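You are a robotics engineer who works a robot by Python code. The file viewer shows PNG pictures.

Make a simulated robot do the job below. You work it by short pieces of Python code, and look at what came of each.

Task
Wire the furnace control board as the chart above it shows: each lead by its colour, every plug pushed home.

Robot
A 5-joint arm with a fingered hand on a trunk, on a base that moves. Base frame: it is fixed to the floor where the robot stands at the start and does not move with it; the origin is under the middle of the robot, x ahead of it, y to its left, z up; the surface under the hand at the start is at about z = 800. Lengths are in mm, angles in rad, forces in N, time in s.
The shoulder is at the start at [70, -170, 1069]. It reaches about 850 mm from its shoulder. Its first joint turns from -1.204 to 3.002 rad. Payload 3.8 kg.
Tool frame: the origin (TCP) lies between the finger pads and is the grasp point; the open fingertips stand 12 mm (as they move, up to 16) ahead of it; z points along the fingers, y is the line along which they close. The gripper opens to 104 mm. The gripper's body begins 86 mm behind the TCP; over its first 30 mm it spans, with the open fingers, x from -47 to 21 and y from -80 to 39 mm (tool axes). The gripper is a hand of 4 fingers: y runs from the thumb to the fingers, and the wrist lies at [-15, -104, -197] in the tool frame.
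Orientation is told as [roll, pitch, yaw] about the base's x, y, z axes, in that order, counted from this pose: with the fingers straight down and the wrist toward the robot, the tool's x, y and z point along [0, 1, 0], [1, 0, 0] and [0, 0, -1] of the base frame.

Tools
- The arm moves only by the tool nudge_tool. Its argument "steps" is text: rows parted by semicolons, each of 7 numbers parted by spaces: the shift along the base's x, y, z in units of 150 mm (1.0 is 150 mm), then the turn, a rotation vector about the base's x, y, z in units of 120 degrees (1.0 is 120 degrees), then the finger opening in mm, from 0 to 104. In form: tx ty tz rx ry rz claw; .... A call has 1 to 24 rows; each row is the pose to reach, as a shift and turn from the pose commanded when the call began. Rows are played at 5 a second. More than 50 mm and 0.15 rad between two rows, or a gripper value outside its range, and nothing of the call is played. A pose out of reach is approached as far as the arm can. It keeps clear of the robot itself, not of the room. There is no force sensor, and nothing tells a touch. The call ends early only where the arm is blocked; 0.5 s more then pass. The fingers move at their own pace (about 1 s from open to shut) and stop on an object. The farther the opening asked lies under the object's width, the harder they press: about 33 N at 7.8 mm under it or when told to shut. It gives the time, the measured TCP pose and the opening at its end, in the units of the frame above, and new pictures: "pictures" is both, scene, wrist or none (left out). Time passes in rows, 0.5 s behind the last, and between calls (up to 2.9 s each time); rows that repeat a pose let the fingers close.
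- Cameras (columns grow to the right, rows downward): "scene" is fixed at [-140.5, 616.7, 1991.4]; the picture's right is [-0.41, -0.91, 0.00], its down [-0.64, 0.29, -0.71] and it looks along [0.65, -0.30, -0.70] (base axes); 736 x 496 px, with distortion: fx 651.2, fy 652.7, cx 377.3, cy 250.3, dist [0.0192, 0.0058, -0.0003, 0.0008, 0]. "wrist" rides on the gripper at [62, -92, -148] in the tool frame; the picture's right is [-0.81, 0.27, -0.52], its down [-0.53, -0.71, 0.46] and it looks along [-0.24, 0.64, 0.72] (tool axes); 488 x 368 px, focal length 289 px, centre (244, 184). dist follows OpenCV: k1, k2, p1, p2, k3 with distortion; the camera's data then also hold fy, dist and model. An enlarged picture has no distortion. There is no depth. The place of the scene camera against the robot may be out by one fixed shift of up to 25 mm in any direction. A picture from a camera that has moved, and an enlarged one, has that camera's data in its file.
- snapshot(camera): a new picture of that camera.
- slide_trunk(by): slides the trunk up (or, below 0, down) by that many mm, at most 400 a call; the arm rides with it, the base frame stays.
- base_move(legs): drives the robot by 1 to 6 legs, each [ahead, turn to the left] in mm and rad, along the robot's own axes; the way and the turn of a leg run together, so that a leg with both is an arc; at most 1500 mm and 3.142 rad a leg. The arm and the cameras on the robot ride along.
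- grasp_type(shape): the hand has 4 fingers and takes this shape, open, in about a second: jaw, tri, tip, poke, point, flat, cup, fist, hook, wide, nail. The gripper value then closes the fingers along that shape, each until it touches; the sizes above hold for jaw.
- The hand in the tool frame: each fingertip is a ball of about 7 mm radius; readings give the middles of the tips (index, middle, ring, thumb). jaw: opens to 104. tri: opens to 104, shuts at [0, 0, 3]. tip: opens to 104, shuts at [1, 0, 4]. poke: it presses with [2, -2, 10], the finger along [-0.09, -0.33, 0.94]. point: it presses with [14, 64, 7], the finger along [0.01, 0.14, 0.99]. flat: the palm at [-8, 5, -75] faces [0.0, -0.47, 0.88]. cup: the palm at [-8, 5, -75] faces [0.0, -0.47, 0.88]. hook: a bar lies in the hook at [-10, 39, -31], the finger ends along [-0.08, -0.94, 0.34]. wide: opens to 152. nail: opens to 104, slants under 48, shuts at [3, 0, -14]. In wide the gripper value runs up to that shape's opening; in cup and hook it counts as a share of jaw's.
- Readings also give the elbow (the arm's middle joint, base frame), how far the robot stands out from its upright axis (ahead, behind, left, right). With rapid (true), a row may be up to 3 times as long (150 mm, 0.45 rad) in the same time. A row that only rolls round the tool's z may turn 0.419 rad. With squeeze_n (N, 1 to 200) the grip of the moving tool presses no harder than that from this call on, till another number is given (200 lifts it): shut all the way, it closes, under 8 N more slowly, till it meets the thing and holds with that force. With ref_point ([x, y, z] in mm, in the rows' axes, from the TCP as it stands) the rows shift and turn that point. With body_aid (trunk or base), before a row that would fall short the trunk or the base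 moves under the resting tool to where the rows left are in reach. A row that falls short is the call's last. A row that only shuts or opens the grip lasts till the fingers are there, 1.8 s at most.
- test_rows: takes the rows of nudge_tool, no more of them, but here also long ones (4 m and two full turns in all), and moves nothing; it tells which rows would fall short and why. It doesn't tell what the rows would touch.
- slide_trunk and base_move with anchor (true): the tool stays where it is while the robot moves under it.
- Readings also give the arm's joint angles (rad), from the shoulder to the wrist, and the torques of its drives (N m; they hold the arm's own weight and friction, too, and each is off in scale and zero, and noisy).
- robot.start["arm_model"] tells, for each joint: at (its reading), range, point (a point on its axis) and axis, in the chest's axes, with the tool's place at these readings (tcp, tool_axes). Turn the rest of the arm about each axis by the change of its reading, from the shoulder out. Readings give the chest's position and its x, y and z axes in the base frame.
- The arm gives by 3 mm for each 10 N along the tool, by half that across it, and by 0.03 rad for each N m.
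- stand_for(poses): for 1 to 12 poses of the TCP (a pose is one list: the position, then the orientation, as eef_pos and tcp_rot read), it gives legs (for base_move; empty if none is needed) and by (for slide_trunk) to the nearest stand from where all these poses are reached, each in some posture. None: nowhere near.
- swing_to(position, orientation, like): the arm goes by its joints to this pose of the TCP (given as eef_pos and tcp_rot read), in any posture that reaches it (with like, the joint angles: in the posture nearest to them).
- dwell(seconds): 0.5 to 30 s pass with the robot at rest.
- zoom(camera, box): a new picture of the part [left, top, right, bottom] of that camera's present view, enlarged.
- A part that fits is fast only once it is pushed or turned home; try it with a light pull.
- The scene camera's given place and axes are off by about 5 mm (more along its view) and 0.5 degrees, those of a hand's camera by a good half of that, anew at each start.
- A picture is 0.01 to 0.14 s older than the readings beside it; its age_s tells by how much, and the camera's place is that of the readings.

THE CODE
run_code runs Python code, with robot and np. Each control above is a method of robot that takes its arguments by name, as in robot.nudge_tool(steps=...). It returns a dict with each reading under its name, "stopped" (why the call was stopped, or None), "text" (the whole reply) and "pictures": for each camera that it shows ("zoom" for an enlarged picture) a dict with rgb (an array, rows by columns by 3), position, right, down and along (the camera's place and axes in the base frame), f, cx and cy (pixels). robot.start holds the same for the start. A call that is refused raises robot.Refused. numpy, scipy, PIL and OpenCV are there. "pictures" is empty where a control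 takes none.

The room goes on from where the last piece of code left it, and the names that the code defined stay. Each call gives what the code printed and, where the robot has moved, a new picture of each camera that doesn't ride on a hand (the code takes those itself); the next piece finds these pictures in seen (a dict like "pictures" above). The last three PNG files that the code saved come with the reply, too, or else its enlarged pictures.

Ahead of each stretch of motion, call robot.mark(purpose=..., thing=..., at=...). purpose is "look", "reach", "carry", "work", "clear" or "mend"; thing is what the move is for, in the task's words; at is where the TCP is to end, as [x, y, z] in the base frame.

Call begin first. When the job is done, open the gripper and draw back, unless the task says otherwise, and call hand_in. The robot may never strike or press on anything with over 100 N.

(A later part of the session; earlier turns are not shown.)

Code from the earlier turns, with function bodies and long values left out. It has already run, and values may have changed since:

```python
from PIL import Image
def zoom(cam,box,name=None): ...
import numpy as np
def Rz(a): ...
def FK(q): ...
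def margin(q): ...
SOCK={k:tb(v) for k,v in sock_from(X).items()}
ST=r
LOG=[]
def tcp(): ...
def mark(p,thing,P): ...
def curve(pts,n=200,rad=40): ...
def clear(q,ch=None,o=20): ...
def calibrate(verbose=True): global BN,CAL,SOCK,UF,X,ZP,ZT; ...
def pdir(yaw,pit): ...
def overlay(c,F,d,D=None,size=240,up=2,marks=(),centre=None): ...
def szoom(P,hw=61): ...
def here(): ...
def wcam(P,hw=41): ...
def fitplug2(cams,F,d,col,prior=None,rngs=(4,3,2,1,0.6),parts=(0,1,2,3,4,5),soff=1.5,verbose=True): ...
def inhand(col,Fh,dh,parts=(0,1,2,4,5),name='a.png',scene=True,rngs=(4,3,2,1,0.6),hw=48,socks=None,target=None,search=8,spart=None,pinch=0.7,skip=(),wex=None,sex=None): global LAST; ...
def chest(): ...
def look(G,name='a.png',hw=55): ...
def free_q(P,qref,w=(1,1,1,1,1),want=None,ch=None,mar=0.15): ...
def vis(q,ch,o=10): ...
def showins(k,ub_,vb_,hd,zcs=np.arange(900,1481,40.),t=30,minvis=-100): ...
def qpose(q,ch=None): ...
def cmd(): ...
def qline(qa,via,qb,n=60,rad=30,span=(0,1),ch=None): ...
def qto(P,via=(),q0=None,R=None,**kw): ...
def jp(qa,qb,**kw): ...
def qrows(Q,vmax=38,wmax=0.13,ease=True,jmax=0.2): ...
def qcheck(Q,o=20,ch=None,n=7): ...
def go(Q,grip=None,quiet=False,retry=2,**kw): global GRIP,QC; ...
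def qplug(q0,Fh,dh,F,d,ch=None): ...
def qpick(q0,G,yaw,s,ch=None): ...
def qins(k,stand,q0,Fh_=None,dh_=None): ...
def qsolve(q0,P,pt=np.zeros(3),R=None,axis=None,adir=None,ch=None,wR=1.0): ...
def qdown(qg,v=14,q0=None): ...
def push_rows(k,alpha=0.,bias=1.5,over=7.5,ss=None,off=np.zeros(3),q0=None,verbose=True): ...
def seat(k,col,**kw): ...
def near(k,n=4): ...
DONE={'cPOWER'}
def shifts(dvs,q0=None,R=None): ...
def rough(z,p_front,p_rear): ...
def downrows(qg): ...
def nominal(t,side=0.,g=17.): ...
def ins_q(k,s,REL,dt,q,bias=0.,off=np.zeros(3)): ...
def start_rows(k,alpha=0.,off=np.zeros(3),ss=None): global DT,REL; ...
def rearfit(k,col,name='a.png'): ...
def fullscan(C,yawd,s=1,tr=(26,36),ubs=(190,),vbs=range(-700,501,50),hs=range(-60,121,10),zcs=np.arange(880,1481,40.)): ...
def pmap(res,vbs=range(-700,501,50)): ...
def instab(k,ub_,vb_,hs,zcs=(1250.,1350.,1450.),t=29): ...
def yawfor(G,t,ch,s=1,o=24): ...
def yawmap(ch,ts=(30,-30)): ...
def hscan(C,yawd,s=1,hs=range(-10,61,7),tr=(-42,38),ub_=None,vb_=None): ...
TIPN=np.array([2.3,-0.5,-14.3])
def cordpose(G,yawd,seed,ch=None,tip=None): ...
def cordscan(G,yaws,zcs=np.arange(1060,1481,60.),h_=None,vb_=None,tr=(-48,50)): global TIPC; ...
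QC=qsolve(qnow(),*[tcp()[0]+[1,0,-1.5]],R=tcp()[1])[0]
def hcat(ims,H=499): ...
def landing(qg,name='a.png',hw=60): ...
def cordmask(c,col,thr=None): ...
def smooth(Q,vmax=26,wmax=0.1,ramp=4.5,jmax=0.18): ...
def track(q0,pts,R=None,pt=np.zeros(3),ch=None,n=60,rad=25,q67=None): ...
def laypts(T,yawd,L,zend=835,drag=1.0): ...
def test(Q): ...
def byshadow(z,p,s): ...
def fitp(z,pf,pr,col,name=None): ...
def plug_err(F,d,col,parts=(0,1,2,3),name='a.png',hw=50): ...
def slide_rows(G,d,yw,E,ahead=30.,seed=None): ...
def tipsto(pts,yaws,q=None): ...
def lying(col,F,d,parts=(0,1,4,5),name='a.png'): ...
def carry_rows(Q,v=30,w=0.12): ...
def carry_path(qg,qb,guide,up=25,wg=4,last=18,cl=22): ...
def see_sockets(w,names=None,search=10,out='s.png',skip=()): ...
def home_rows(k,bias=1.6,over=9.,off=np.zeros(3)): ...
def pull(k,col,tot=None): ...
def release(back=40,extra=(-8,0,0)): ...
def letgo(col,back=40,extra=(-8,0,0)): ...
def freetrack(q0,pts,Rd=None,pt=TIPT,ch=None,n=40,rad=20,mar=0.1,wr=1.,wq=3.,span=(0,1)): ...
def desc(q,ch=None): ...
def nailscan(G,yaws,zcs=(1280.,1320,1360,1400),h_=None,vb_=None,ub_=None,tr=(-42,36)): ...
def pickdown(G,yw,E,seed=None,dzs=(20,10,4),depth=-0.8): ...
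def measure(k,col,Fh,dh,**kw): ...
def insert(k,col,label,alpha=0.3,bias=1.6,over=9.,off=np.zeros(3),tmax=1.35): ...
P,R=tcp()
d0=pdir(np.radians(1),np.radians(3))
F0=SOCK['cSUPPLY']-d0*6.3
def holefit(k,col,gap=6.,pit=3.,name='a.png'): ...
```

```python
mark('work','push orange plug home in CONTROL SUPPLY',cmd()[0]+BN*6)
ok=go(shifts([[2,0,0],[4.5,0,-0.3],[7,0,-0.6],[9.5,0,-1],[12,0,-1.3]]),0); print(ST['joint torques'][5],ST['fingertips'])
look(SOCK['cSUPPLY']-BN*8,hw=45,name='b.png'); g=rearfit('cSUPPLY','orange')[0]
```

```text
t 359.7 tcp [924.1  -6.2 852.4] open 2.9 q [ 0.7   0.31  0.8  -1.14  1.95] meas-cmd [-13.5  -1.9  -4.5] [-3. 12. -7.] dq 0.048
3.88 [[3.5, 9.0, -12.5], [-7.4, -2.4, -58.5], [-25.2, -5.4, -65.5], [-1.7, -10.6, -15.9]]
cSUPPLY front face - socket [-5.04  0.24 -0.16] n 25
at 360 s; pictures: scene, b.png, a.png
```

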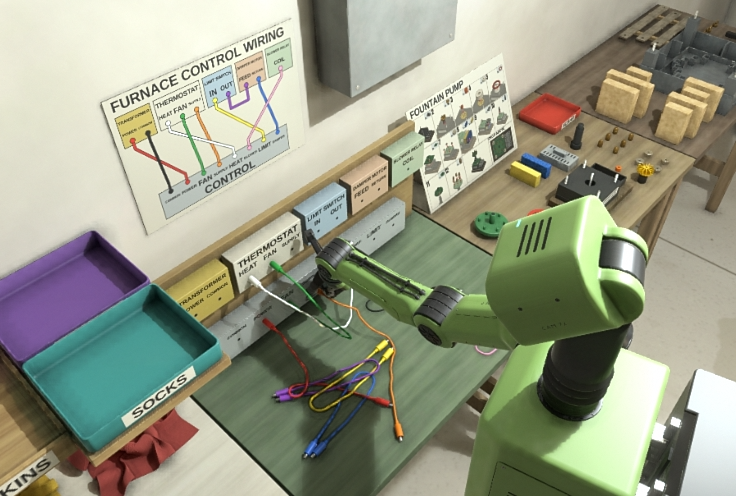

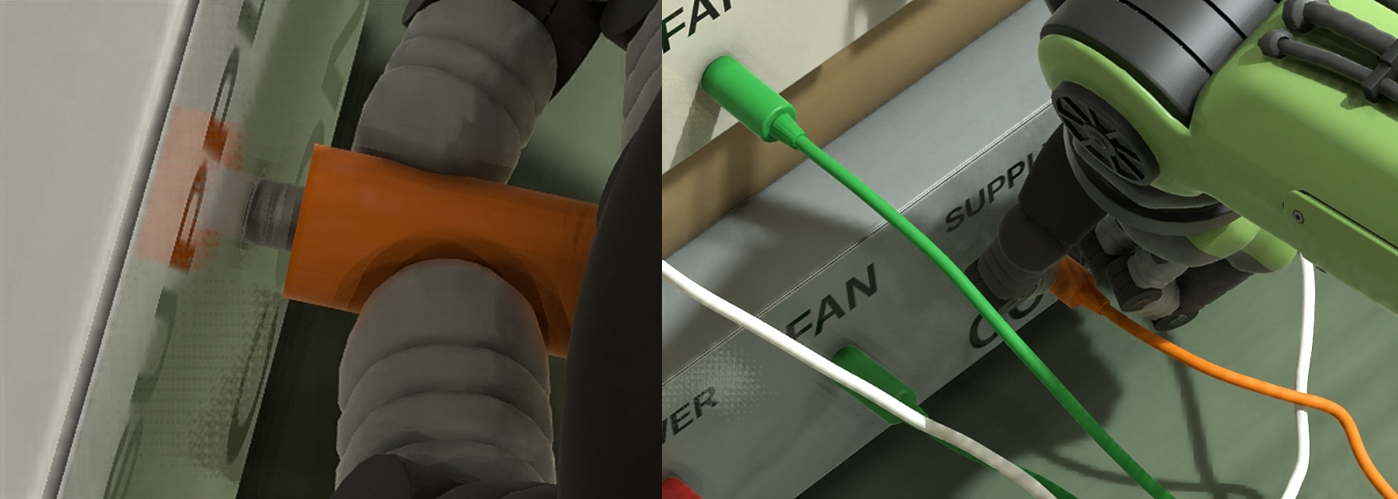

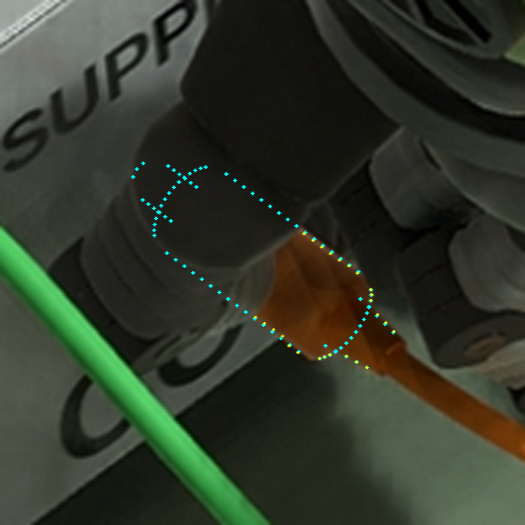

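```python
def force_between(l0,l1):
    q=np.array(l1['joint angles'])[[0,1,3,5,6]]; I5=np.vstack([np.zeros(5),np.eye(5)*1e-5]); p,R,_,_=FK(q+I5); p=p+R@TIPN; J=(p[1:]-p[0]).T/1e-5/1000
    dt=(np.array(l1['joint torques'])-np.array(l0['joint torques']))[[0,1,3,5,6]]; w=np.array([1,1,1.5,4,6.])
    Fc=np.linalg.lstsq(J.T*w[:,None],dt*w,rcond=None)[0]; return (chest()[1]@Fc).round(1),(dt-J.T@Fc).round(2)
L=[l for l in LOG if l['clock']>352]
for l in L: print(l['clock'],l['joint torques'],force_between(L[1],l))
print('cFAN'); L=[l for l in LOG if 254<l['clock']<262]
for l in L: print(l['clock'],l['joint torques'],force_between(L[1],l)[0]@Rz(np.array(np.radians(-10.5))))
print('cHEAT'); L=[l for l in LOG if 145<l['clock']<152]
for l in L: print(l['clock'],l['joint torques'],force_between(L[0],l))
holefit('cSUPPLY','orange',4.3,2)
```

```text
353.0 [13.54, 7.16, -1.29, 5.87, -0.09, 0.38, -0.05] (array([-1.6, -2. , -2.5]), array([-0.03,  0.13,  0.  ,  0.02, -0.1 ]))
355.1 [15.95, 6.21, -1.24, 7.37, -0.18, 1.0, 0.07] (array([0., 0., 0.]), array([0., 0., 0., 0., 0.]))
356.7 [23.74, 7.28, -1.43, 11.07, -0.15, 4.12, 0.25] (array([16.9, -0.2,  0.1]), array([ 0.23,  0.15, -0.16,  0.02, -0.14]))
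357.6 [17.92, 4.59, -1.83, 8.9, -0.14, 1.54, -0.05] (array([0.9, 3. , 2.4]), array([-0.21,  0.14,  0.11,  0.03, -0.1 ]))
358.3 [18.56, 3.94, -1.3, 8.64, -0.07, 1.42, -0.1] (array([-0.1,  4. ,  3. ]), array([ 0.42,  0.11, -0.26,  0.  , -0.12]))
359.7 [22.85, 4.15, -1.54, 11.28, -0.14, 3.88, 0.28] (array([15. ,  3.7,  0.1]), array([-0.21, -0.01,  0.13,  0.  ,  0.02]))
cFAN
254.9 [12.91, 8.23, -1.85, 5.94, -0.12, 0.19, -0.05] [-5.12  -1.457  1.6  ]
256.8 [14.64, 7.8, -1.55, 6.59, -0.1, 1.04, 0.02] [0. 0. 0.]
258.9 [17.82, 10.63, -0.93, 7.9, -0.1, 2.18, 0.15] [ 6.894 -2.078  0.6  ]
259.6 [19.94, 13.7, -1.38, 9.29, -0.15, 3.46, 0.39] [15.642 -4.83  -0.7  ]
260.1 [20.13, 13.92, -1.67, 9.33, -0.17, 3.65, 0.5] [17.325 -5.129 -1.6  ]
261.6 [12.94, 8.3, -1.47, 5.34, -0.12, -0.05, -0.03] [-6.183 -1.756  1.7  ]
cHEAT
146.0 [12.66, 8.68, -1.24, 5.71, -0.14, 0.28, 0.02] (array([0., 0., 0.]), array([0., 0., 0., 0., 0.]))
148.4 [16.91, 8.74, -1.49, 7.59, -0.11, 1.81, 0.15] (array([7.8, 0.2, 1. ]), array([ 0.38, -0.  , -0.23, -0.01, -0.02]))
150.2 [20.16, 10.05, -1.52, 9.41, -0.16, 3.11, 0.4] (array([14.5, -1.6,  2.1]), array([ 0.36, -0.08, -0.22, -0.02,  0.05]))
151.6 [13.94, 9.74, -1.41, 5.21, -0.08, -0.66, -0.02] (array([-7.5, -0. ,  5.3]), array([ 1.37, -0.15, -0.81, -0.06,  0.02]))
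gap 3.7 yaw 2.8 pitch 4.7 wrist shift [-1.2 -2.   0.3] n 39 25
at 360 s; pictures: a.png
```

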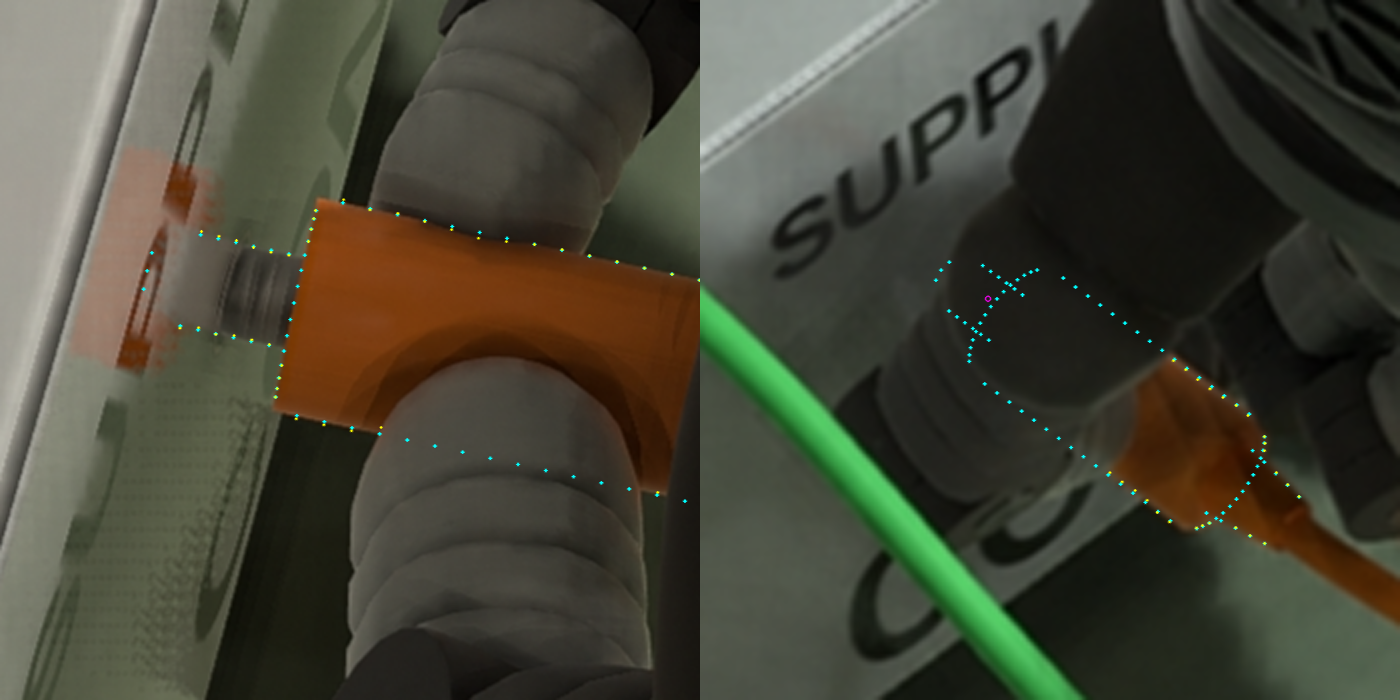

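```python
ok=go(shifts([[-1,0.5,1.5],[-1,1,3],[0,1.3,4.2]]),0); print(ST['joint torques'][5],ST['fingertips'])
holefit('cSUPPLY','orange',2.5,1); look(SOCK['cSUPPLY']-BN*8,hw=45,name='b.png')
```

```text
t 360.6 tcp [927.5  -4.5 854.2] open 3.1 q [ 0.7   0.31  0.8  -1.15  1.95] meas-cmd [-10.1  -1.5  -6.9] [-2. 13. -4.] dq 0.031
3.59 [[3.5, 9.0, -12.5], [-7.4, -2.4, -58.5], [-25.2, -5.4, -65.5], [-0.6, -11.5, -16.4]]
gap -0.2 yaw 1.4 pitch -1.0 wrist shift [-0.7 -0.8  0.1] n 25 25
at 361 s; pictures: scene, a.png, b.png
```

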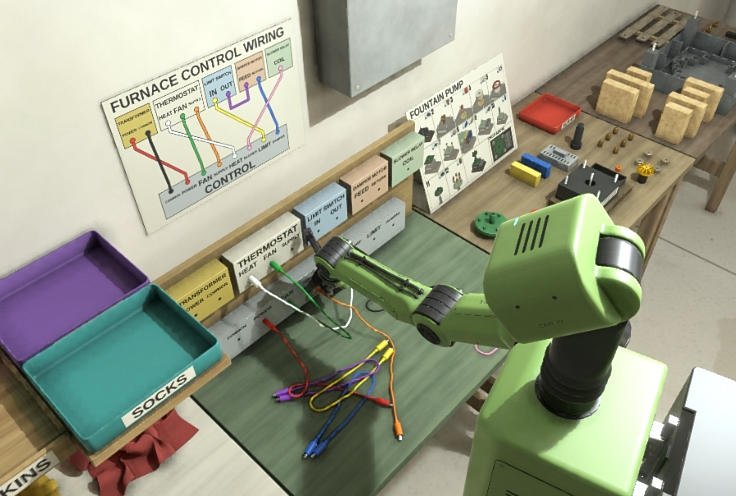

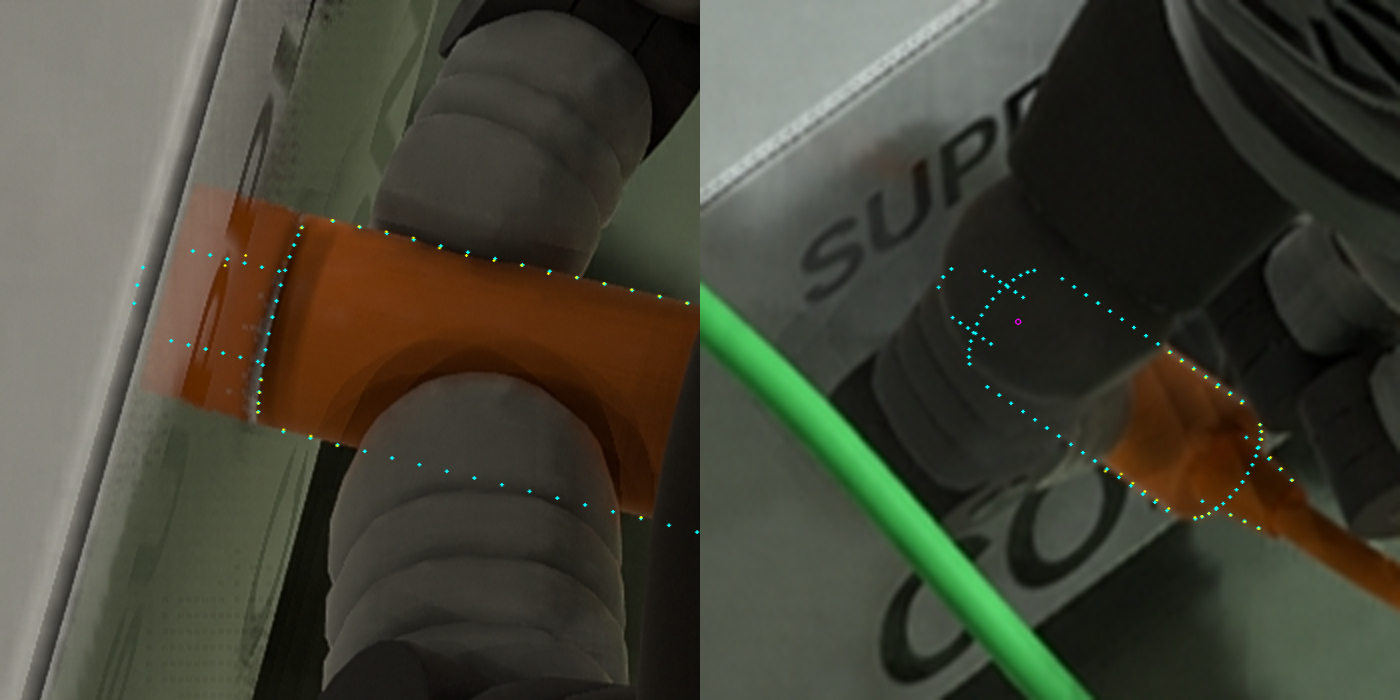

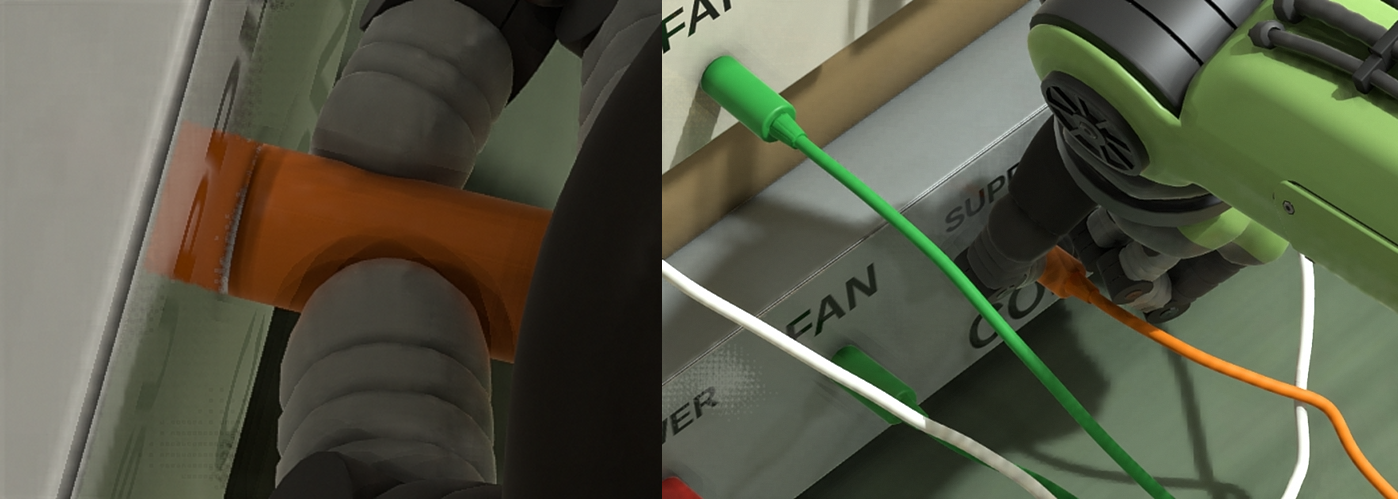

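```python
def pull(k,col,tot=None,dz=None):
    e=tcp()[0]-cmd()[0]; tot=tot or float(np.clip(-e@BN+4.0,8,17)); dz=min(0,e[2]+0.5) if dz is None else dz
    rows=shifts([-BN*x+np.array([0,0.7*e[1],dz])*min(1,1.3*x/tot) for x in (tot*0.3,tot*0.58,tot*0.8,tot)])
    mark('work',f'light pull on the {col} plug',qpose(rows[-1])[0])
    ok=go(rows,0,squeeze_n=9); print('wrist torque',ST['joint torques'][5]); return rearfit(k,col)[0]
g=pull('cSUPPLY','orange'); look(SOCK['cSUPPLY']-BN*8,hw=45,name='b.png')
z=zoom('scene',[345,375,455,460],'c.png')
```

```text
t 361.8 tcp [922.8  -2.9 854.3] open 4.0 q [ 0.65  0.31  0.89 -1.18  1.96] meas-cmd [-0.7  1.1 -0.4] [-1. -2.  1.] dq 0.019
wrist torque -0.99
cSUPPLY front face - socket [ 1.1   0.35 -0.2 ] n 24
at 362 s; pictures: scene, a.png, b.png, c.png
```

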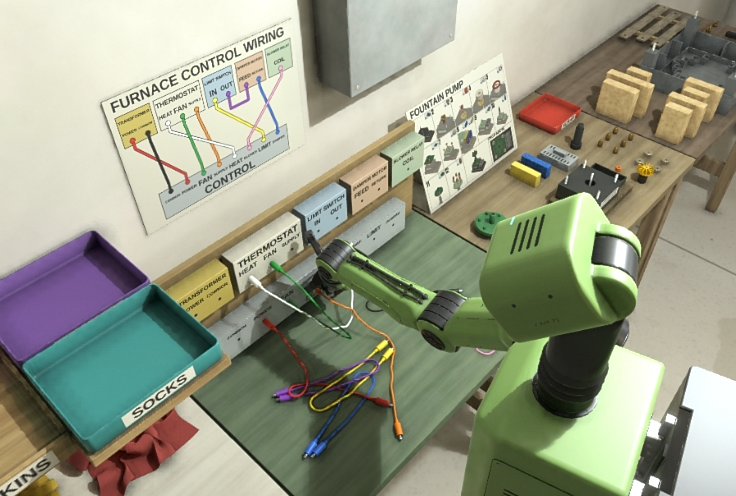

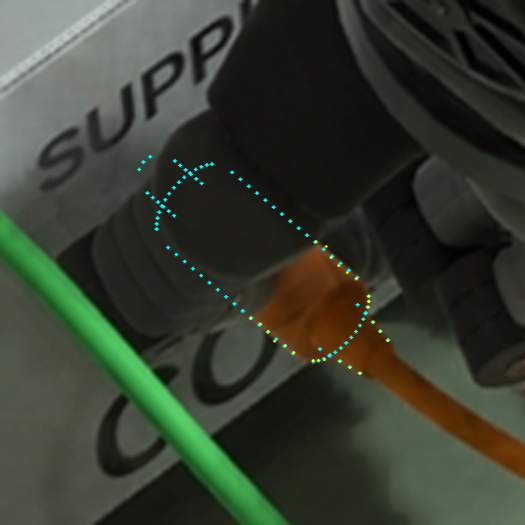

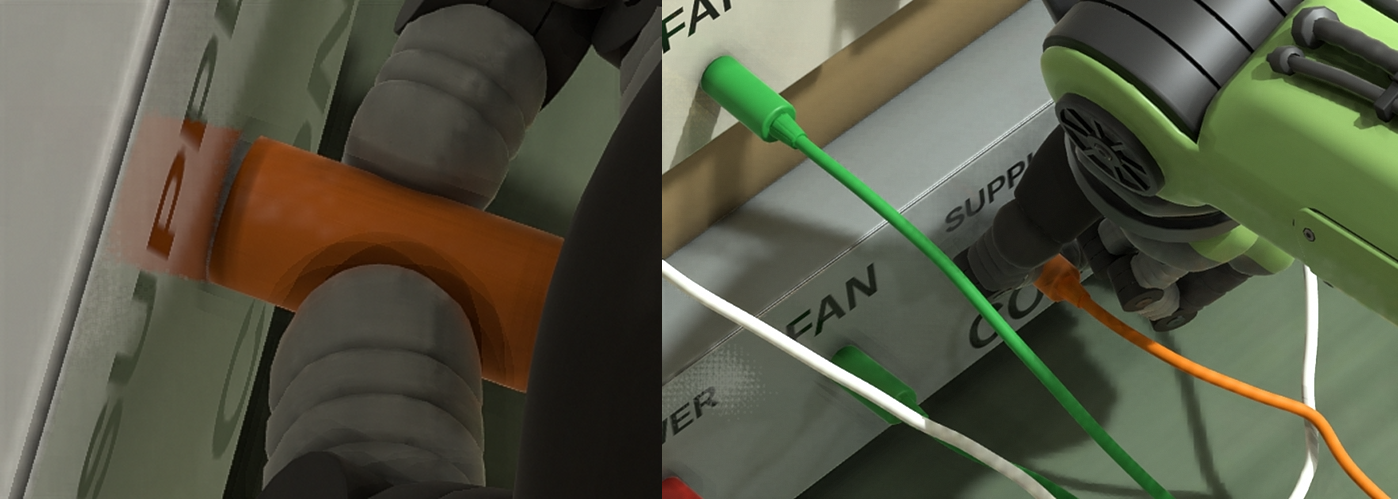

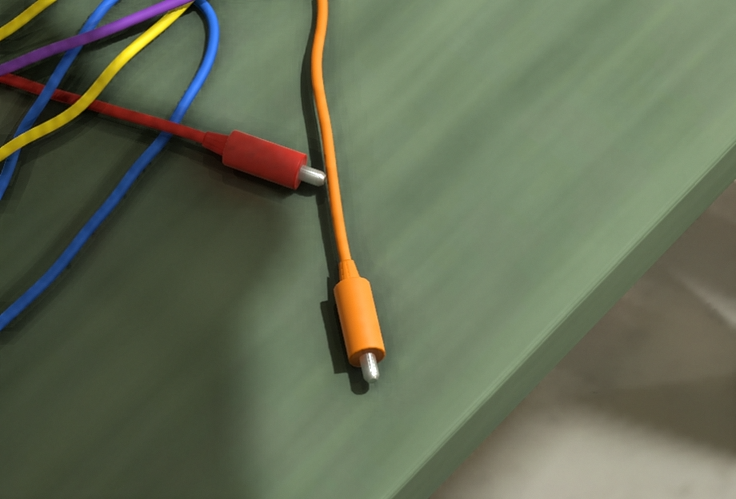

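```python
DONE.add('cSUPPLY'); ub,vb,h,zc=here()
F,d,im=fitp(z,(367,353),(351,286),'orange','a.png'); yaw=np.arctan2(d[1],d[0]); G=np.r_[(F-17*d)[:2],806.]; print(G)
y=np.degrees(yaw)
q=np.array([-0.4,0.1,2.0,-0.8,-0.5])
for yy in (y,y-8,y-15,110,100,90,82,76,70):
    q,t=qpick(q,G,np.radians(yy),1); print(round(yy),q.round(2),round(t,1),np.sort(clear(q,None,24)[:,0])[2].round(0))
```

```text
F [542.495 113.678 807.593] yaw,pitch [143.2  -0.1] [] sd [0.1  0.11 0.16] [0.3 0.5] n [52] rms 0.95
[556.107 103.494 806.   ]
143 [-0.55  0.01  2.04 -0.59 -0.9 ] -37.9 4.0
135 [-0.51  0.03  2.07 -0.77 -0.68] -27.8 5.0
128 [-0.48  0.05  2.08 -0.87 -0.51] -21.1 5.0
110 [-0.44  0.08  2.08 -0.98 -0.08] -7.2 6.0
100 [-0.45  0.1   2.08 -0.99  0.14] -0.2 7.0
90 [-0.47  0.12  2.07 -0.96  0.38] 7.1 7.0
82 [-0.49  0.13  2.07 -0.9   0.57] 13.7 7.0
76 [-0.52  0.14  2.05 -0.82  0.72] 19.6 7.0
70 [-0.55  0.15  2.03 -0.7   0.89] 27.0 6.0
at 362 s; pictures: a.png
```

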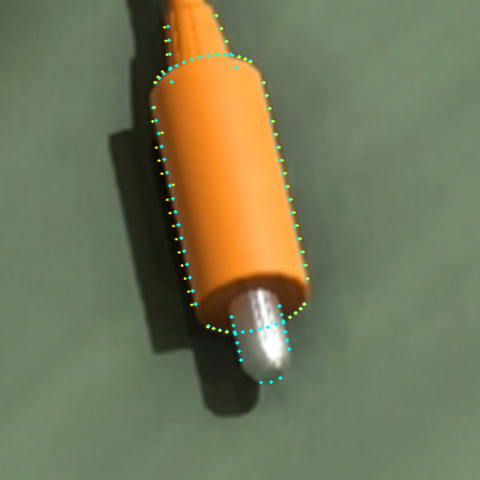

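```python
yw=yaw-np.radians(7); qg,t=qpick(np.array([-0.51,0.03,2.07,-0.77,-0.68]),G,yw,1); Pg,Rg=qpose(qg); qh=qsolve(qg,Pg+[2,-1,30],R=Rg)[0]
qr=release(38,(-10,0,0)); Pr=qpose(qr)[0]
Q=jp(qr,qh,guide=[[850,-35,925],[700,-10,935],[575,90,880]],wg=5,o=24); qcheck(Q,24,n=9)
r1=[QC]+qrows(qline(QC,[],qr,n=15),18,0.1,ease=False); rows=qrows(Q,36,0.142); print(len(rows)); bad,t_=test((r1[1:]+rows)[-24:] if len(r1[1:]+rows)<=24 else [qr]+rows[:23]); print(t_)
if not bad:
    mark('clear','orange plug in CONTROL SUPPLY',Pr); ok=go(r1,24)
    mark('reach','second plug of the orange lead',Pg); ok=ok and go(rows,24)
    landing(qg); g=rearfit('cSUPPLY','orange','b.png')
```

```text
margins [0.64 0.21 0.19 0.54 1.01] clear {'table': (28, 0), 'strip': (37, 1), 'dev': (40, 12), 'back': (79, 1)} path [(894, -19, 883), (854, -28, 912), (805, -27, 927), (751, -17, 930), (701, -1, 928), (658, 24, 915), (616, 57, 897), (583, 82, 871), (564, 96, 824)]
21
every row is in reach
t 363.9 tcp [889.4 -19.2 882.3] open 23.7 q [ 0.52  0.35  1.2  -1.36  2.  ] meas-cmd [-5.5  0.4 -1.6] [-0. -2.  0.] dq 0.024
t 368.5 tcp [561.4  97.3 824. ] open 23.7 q [-0.52  0.04  2.17 -0.86 -0.7 ] meas-cmd [-3.5  0.6 -0.6] [ 3.  6. -0.] dq 0.004
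[[566.7 117.1 805.4]
 [539.   90.8 806.6]]
cSUPPLY front face - socket [ 0.64  0.16 -0.1 ] n 43
at 368 s; pictures: scene, a.png, b.png
```

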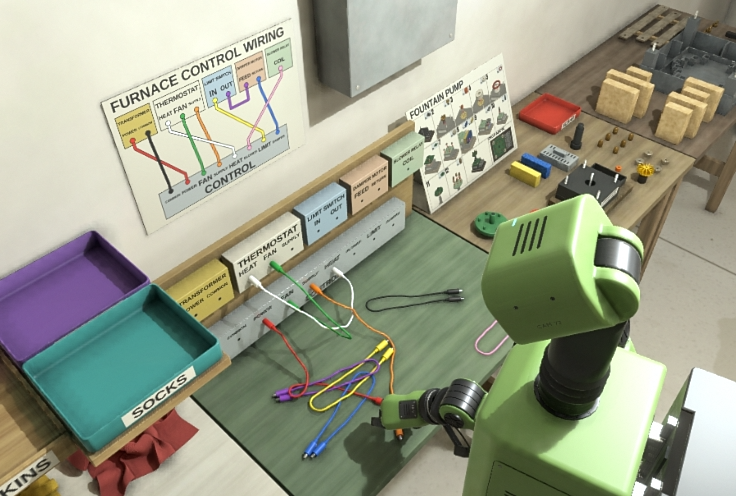

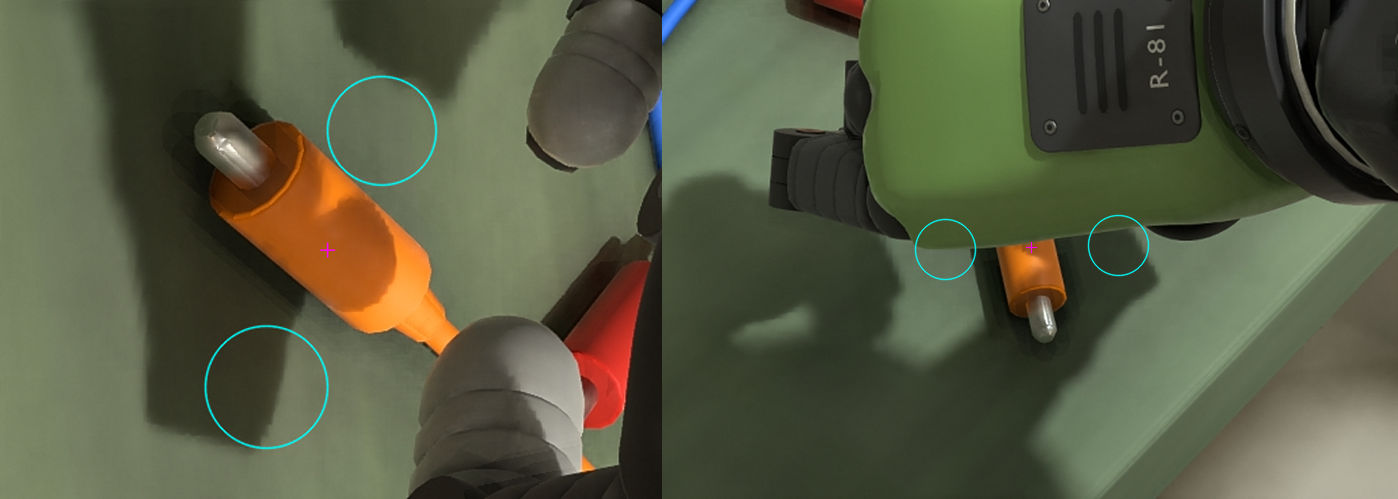

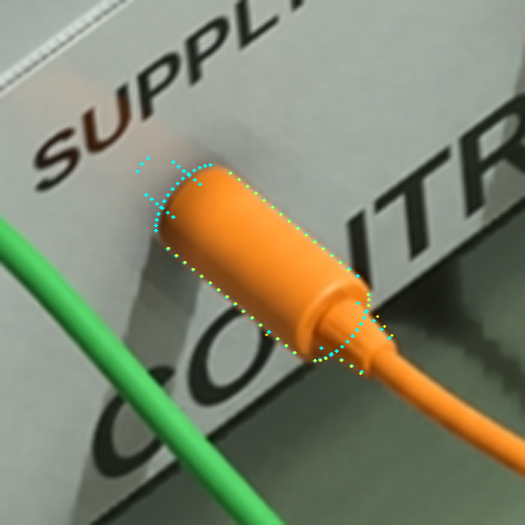

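```python
E=np.array([-3,0.5,0]); down,t=pickdown(G,yw,E,seed=qg,dzs=(19,10,4),depth=-0.5); Gt=G-E+[0,0,-0.5]
def swivel(q0,pts,y0,y1,n=40):
    q=q0; out=[]
    for P,y in zip(curve(pts,n,25),np.linspace(y0,y1,n)): q,t=qpick(q,P,np.radians(y),1); out.append(q)
    print('swivel ends at t',round(t,1),'margin',margin(np.array(out)).min().round(2)); return np.array(out),t
Qs,t=swivel(down[-1],[Gt,[556,60,805.8],[572,15,805.8]],np.degrees(yw),65); rs=qrows(Qs,12,0.11); print(len(rs))
ok=go(down+[down[-1]]*4,[24]*4+[0]*4,squeeze_n=2.5); look(G,hw=55,name='b.png'); print(ST['fingertips'])
```

```text
pick t -29.0
swivel ends at t 27.1 margin 0.21
16
t 371.0 tcp [562.1  97.8 796.9] open 13.0 q [-0.51  0.03  2.07 -0.76 -0.7 ] meas-cmd [-3.8  0.6  2.8] [ 4.  4. -3.] dq 0.011
[[3.0, 12.8, -14.8], [-8.3, -4.5, -50.7], [-25.4, -7.2, -56.9], [2.3, -14.4, -16.7]]
at 371 s; pictures: scene, b.png
```

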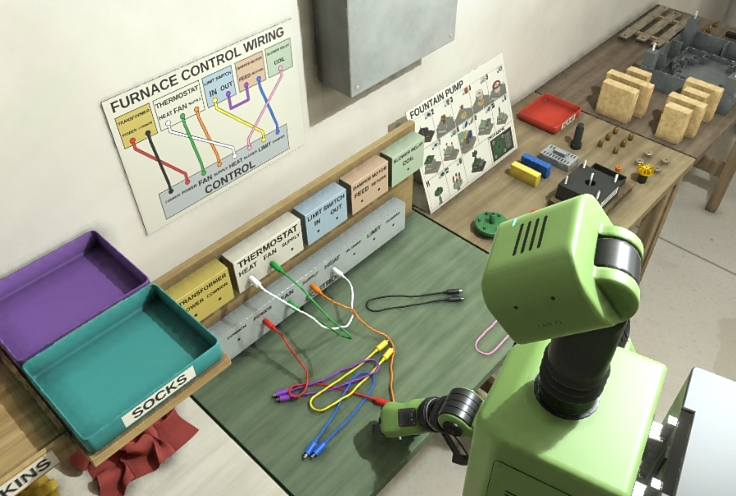

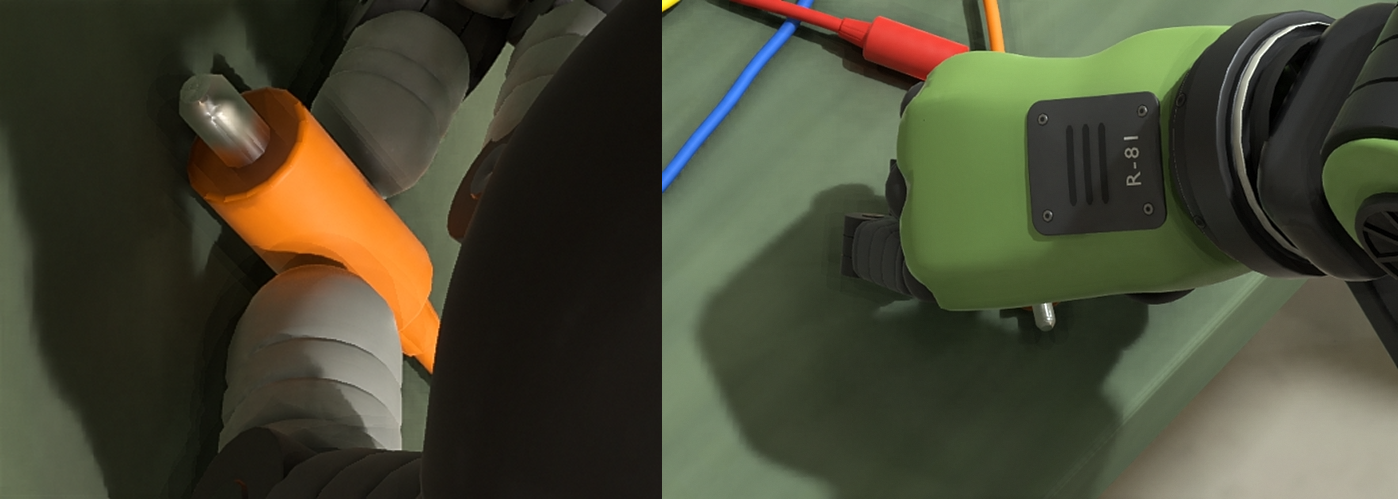

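```python
mark('work','second orange plug, turned on the table',qpose(rs[-1])[0])
ok=go(rs,0,squeeze_n=3); print(ST['fingertips']); P,R=tcp(); look(P+R@TIPN,hw=55,name='b.png')
```

```text
t 374.6 tcp [568.5  18.9 792.3] open 10.3 q [-0.61  0.47  1.98 -0.62  1.26] meas-cmd [-5.8  0.1  0.3] [6. 3. 1.] dq 0.012
[[3.8, 10.9, -14.1], [-7.9, -4.1, -52.8], [-25.4, -5.6, -60.2], [2.6, -12.9, -15.8]]
at 375 s; pictures: scene, b.png
```

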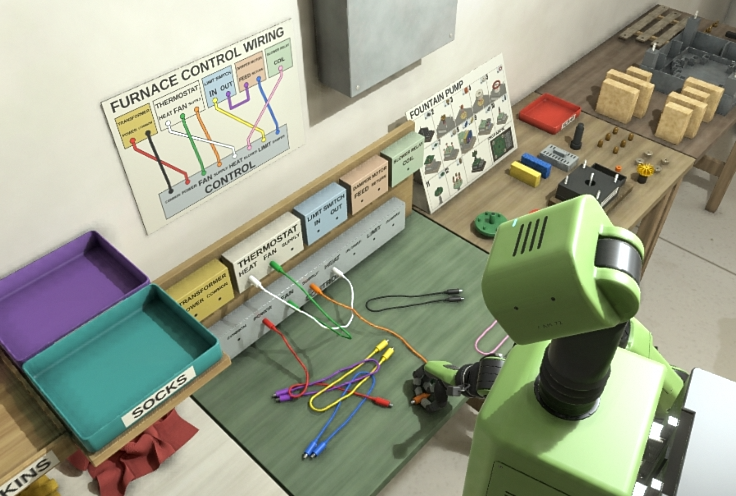

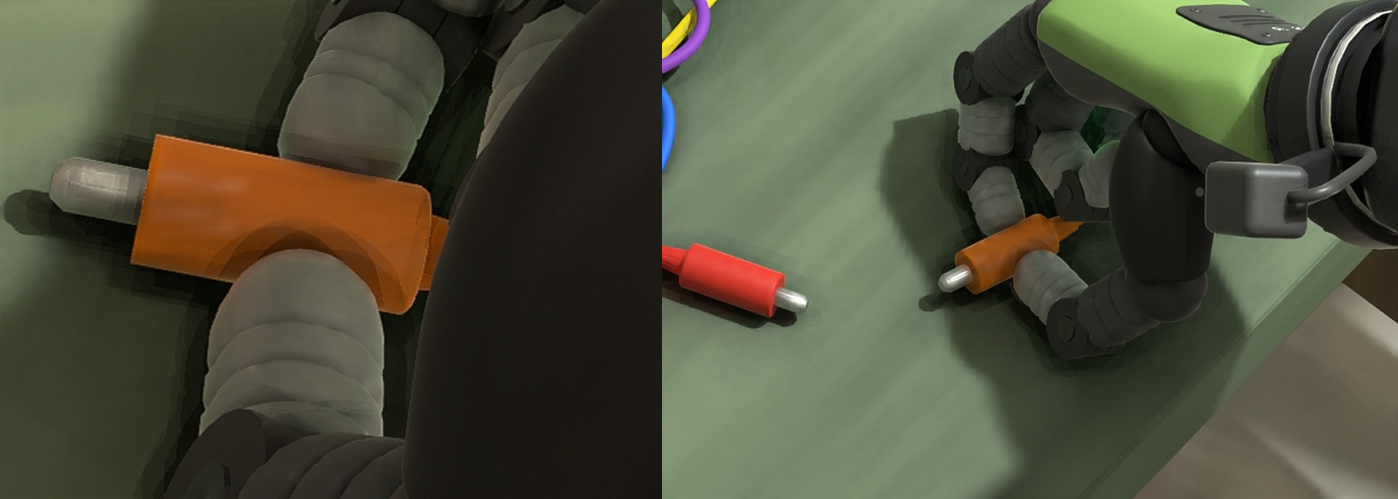

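```python
Fh,dh=nominal(18,-8,19.5); Fh=Fh+[0,0,-2]
Fh,dh=inhand('orange',Fh,dh,rngs=(5,3,2,1,0.6))
t_in=np.degrees(np.arctan2(dh[2],dh[0])); sd=np.degrees(np.arcsin(dh[1]))
Fh,dh=nominal(max(12,t_in-3),sd*0.7,19)
qb=qins('hSUPPLY',22,np.array([0.8,0.3,1.1,-1.7,1.8])); Pb=qpose(qb)[0]; print(desc(qb),vis(qb,chest()))
Q=carry_path(QC,qb,[[640,-10,900],[770,10,1000]],last=12); qcheck(Q,13,n=9); rows=carry_rows(Q,34); print(len(rows),test(rows))
```

```text
F [571.45  33.36 810.18] yaw,pitch [73.7  3.4] scene off [-1.49 -0.37] sd [0.2  0.07 0.33] [0.4 0.6] n [53, 41] rms 0.77
in hand [20.95 -3.52 -9.28] t 23.9 side -8.7 grip at -18.7 axis-tips [ 0.9  0.3 -1.8]
[ 896.   35. 1003.] xaz -15 t 15 ytilt -29 q [ 0.79  0.29  1.24 -1.83  1.91] [-6, 4, 6]
margins [0.53 0.47 0.28 0.08 1.08] clear {'table': (-2, 0), 'dev': (33, 1), 'back': (75, 1), 'wall': (69, 12)} path [(574, 18, 792), (592, 11, 838), (625, 0, 878), (663, -4, 915), (704, 0, 949), (748, 7, 978), (796, 16, 996), (849, 26, 1002), (896, 34, 1003)]
16 ([], 'every row is in reach')
at 375 s; pictures: scene, a.png
```

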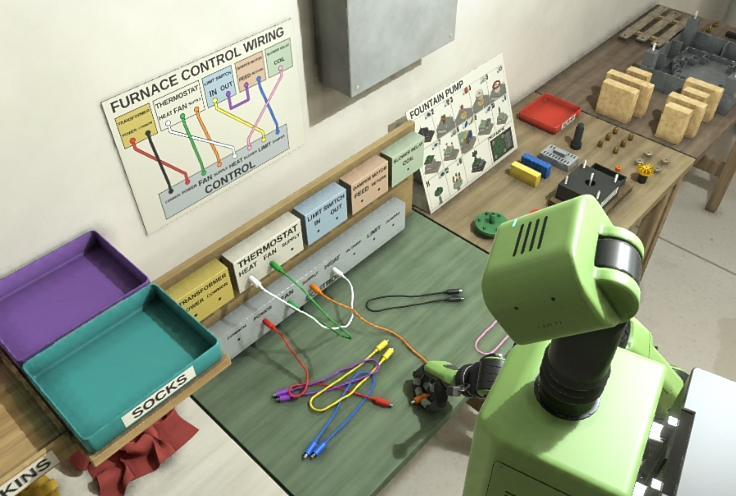

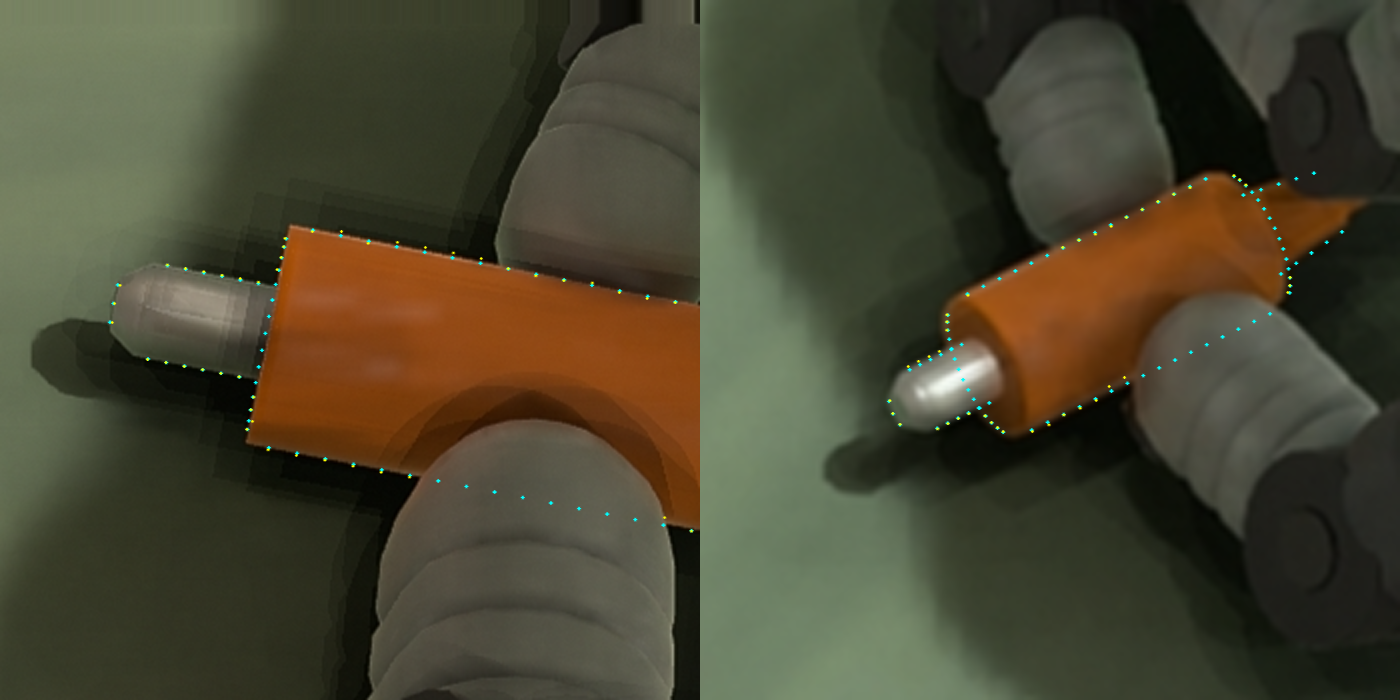

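```python
import inspect
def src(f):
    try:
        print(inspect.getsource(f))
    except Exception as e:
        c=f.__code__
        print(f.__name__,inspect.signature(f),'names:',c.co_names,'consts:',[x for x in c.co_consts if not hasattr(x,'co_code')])
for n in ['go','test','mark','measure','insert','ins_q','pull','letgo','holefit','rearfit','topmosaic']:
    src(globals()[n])
print(len(rows),np.round(QC,3),np.round(Pb,1),np.round(Fh,1),np.round(dh,3))
```

```text
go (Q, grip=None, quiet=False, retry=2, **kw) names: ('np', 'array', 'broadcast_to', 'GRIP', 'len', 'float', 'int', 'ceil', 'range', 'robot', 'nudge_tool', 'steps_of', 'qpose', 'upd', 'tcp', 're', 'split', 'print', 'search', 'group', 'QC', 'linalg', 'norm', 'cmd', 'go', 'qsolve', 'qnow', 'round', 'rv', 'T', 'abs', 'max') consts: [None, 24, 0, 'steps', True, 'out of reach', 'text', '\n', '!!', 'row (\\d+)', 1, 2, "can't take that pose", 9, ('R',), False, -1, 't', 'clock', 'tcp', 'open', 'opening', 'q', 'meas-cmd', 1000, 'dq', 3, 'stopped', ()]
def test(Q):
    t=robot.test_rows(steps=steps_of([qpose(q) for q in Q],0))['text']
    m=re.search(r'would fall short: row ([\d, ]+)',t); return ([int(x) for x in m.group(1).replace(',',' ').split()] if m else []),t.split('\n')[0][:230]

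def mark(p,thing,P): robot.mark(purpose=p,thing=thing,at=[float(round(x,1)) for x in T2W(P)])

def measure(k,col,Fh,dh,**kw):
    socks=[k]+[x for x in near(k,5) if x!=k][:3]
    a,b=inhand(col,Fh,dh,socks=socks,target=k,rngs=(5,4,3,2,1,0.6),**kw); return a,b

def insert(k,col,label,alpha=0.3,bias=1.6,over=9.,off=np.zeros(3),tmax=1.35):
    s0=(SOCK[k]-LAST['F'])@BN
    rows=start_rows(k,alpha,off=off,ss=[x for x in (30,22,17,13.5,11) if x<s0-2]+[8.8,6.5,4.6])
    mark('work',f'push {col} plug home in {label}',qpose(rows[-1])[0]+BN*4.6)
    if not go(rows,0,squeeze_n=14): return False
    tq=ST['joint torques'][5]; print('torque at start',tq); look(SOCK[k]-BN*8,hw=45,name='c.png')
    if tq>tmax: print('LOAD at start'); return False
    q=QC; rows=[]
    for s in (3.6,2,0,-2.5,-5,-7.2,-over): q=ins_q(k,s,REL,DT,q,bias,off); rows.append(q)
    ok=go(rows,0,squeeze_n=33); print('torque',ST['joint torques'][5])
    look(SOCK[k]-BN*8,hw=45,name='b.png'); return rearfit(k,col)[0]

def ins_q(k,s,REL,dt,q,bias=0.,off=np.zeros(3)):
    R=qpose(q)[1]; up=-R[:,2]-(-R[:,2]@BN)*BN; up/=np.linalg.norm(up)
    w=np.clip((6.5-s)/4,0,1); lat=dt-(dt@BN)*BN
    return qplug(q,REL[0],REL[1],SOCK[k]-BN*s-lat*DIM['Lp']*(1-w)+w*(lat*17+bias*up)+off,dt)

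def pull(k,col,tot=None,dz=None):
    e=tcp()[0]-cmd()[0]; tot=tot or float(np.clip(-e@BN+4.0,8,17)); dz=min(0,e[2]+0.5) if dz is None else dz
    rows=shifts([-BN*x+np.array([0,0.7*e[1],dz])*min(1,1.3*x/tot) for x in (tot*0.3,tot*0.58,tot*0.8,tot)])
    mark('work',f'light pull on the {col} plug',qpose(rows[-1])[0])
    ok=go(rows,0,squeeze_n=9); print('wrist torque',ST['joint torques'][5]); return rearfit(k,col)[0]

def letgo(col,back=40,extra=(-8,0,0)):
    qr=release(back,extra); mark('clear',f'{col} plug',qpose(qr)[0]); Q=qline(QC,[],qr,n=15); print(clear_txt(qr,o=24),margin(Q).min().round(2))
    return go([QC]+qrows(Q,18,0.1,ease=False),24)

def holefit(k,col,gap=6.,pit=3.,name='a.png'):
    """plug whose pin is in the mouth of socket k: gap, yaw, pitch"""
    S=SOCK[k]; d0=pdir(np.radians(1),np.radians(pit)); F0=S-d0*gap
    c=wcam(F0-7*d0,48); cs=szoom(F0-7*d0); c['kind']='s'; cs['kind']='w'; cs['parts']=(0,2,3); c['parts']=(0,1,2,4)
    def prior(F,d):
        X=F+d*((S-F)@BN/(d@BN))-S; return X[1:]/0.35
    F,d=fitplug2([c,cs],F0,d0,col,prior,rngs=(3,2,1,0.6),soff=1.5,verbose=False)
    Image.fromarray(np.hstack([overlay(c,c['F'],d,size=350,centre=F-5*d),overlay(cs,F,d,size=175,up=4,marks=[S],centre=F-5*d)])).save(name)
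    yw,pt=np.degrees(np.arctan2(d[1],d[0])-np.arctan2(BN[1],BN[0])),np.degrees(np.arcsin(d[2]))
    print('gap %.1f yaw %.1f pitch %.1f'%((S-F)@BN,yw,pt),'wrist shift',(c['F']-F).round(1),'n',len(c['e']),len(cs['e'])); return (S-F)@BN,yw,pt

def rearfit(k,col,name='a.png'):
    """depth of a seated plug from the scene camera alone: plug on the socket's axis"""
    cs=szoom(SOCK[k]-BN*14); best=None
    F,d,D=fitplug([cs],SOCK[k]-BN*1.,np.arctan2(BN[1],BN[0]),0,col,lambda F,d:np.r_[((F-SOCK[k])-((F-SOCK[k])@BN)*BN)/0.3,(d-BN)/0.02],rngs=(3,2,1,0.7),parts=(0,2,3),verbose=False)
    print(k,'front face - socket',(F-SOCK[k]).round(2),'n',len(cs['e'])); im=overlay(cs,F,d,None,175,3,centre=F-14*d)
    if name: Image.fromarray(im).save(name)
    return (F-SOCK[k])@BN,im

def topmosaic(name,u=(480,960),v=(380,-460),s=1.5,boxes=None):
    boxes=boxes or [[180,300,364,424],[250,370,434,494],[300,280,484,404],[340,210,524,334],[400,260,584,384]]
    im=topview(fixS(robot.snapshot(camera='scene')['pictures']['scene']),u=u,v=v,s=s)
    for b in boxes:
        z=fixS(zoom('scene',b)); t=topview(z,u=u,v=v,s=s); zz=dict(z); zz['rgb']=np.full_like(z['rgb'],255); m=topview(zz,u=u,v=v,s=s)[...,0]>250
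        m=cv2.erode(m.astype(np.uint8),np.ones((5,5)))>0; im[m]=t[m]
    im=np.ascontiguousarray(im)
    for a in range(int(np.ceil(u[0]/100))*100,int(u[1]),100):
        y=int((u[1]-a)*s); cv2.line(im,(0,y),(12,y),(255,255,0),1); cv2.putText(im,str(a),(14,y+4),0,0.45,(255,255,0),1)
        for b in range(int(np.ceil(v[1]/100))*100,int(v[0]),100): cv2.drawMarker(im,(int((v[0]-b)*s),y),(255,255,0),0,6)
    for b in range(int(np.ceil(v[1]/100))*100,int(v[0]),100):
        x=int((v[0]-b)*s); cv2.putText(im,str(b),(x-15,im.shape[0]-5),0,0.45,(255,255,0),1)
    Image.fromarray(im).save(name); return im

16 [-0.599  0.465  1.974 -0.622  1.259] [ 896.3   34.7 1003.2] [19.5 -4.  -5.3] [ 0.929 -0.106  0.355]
at 375 s; pictures: none, as the robot has not moved
```

```python
mark('carry','orange plug to THERMOSTAT SUPPLY',Pb)
ok=go([QC]+rows,0,squeeze_n=10)
print(ok)
r=measure('hSUPPLY','orange',Fh,dh)
```

```text
t 378.4 tcp [ 891.8   35.1 1003.9] open 7.6 q [ 0.78  0.29  1.26 -1.85  1.92] meas-cmd [-4.5  0.4  0.7] [-2.  1.  2.] dq 0.025
True
hSUPPLY off mm [ 1.72 -0.78] score 0.57 dist 173
IN off mm [ 0.71 -1.37] score 0.63 dist 188
OUT off mm [ 0.89 -1.28] score 0.6 dist 200
pose fix [ 1.54  0.97 -0.31] [-0.9  0.3  5.2] rms 0.85 ['hSUPPLY', 'IN', 'OUT']
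F [ 911.11   29.43 1014.24] yaw,pitch [-0.5  0.4] scene off [-0.13  0.24] sd [0.05 0.03 0.29] [0.1 0.7] n [50, 24] rms 0.73
in hand [21.02 -0.94 -5.51] t 19.9 side -5.3 grip at -20.4 axis-tips [-0.6  1.7  2.1]
pin tip - socket [-14.96  -1.81  -0.37]  front face - socket [-23.86  -1.73  -0.44]
at 379 s; pictures: scene, s.png, a.png
```

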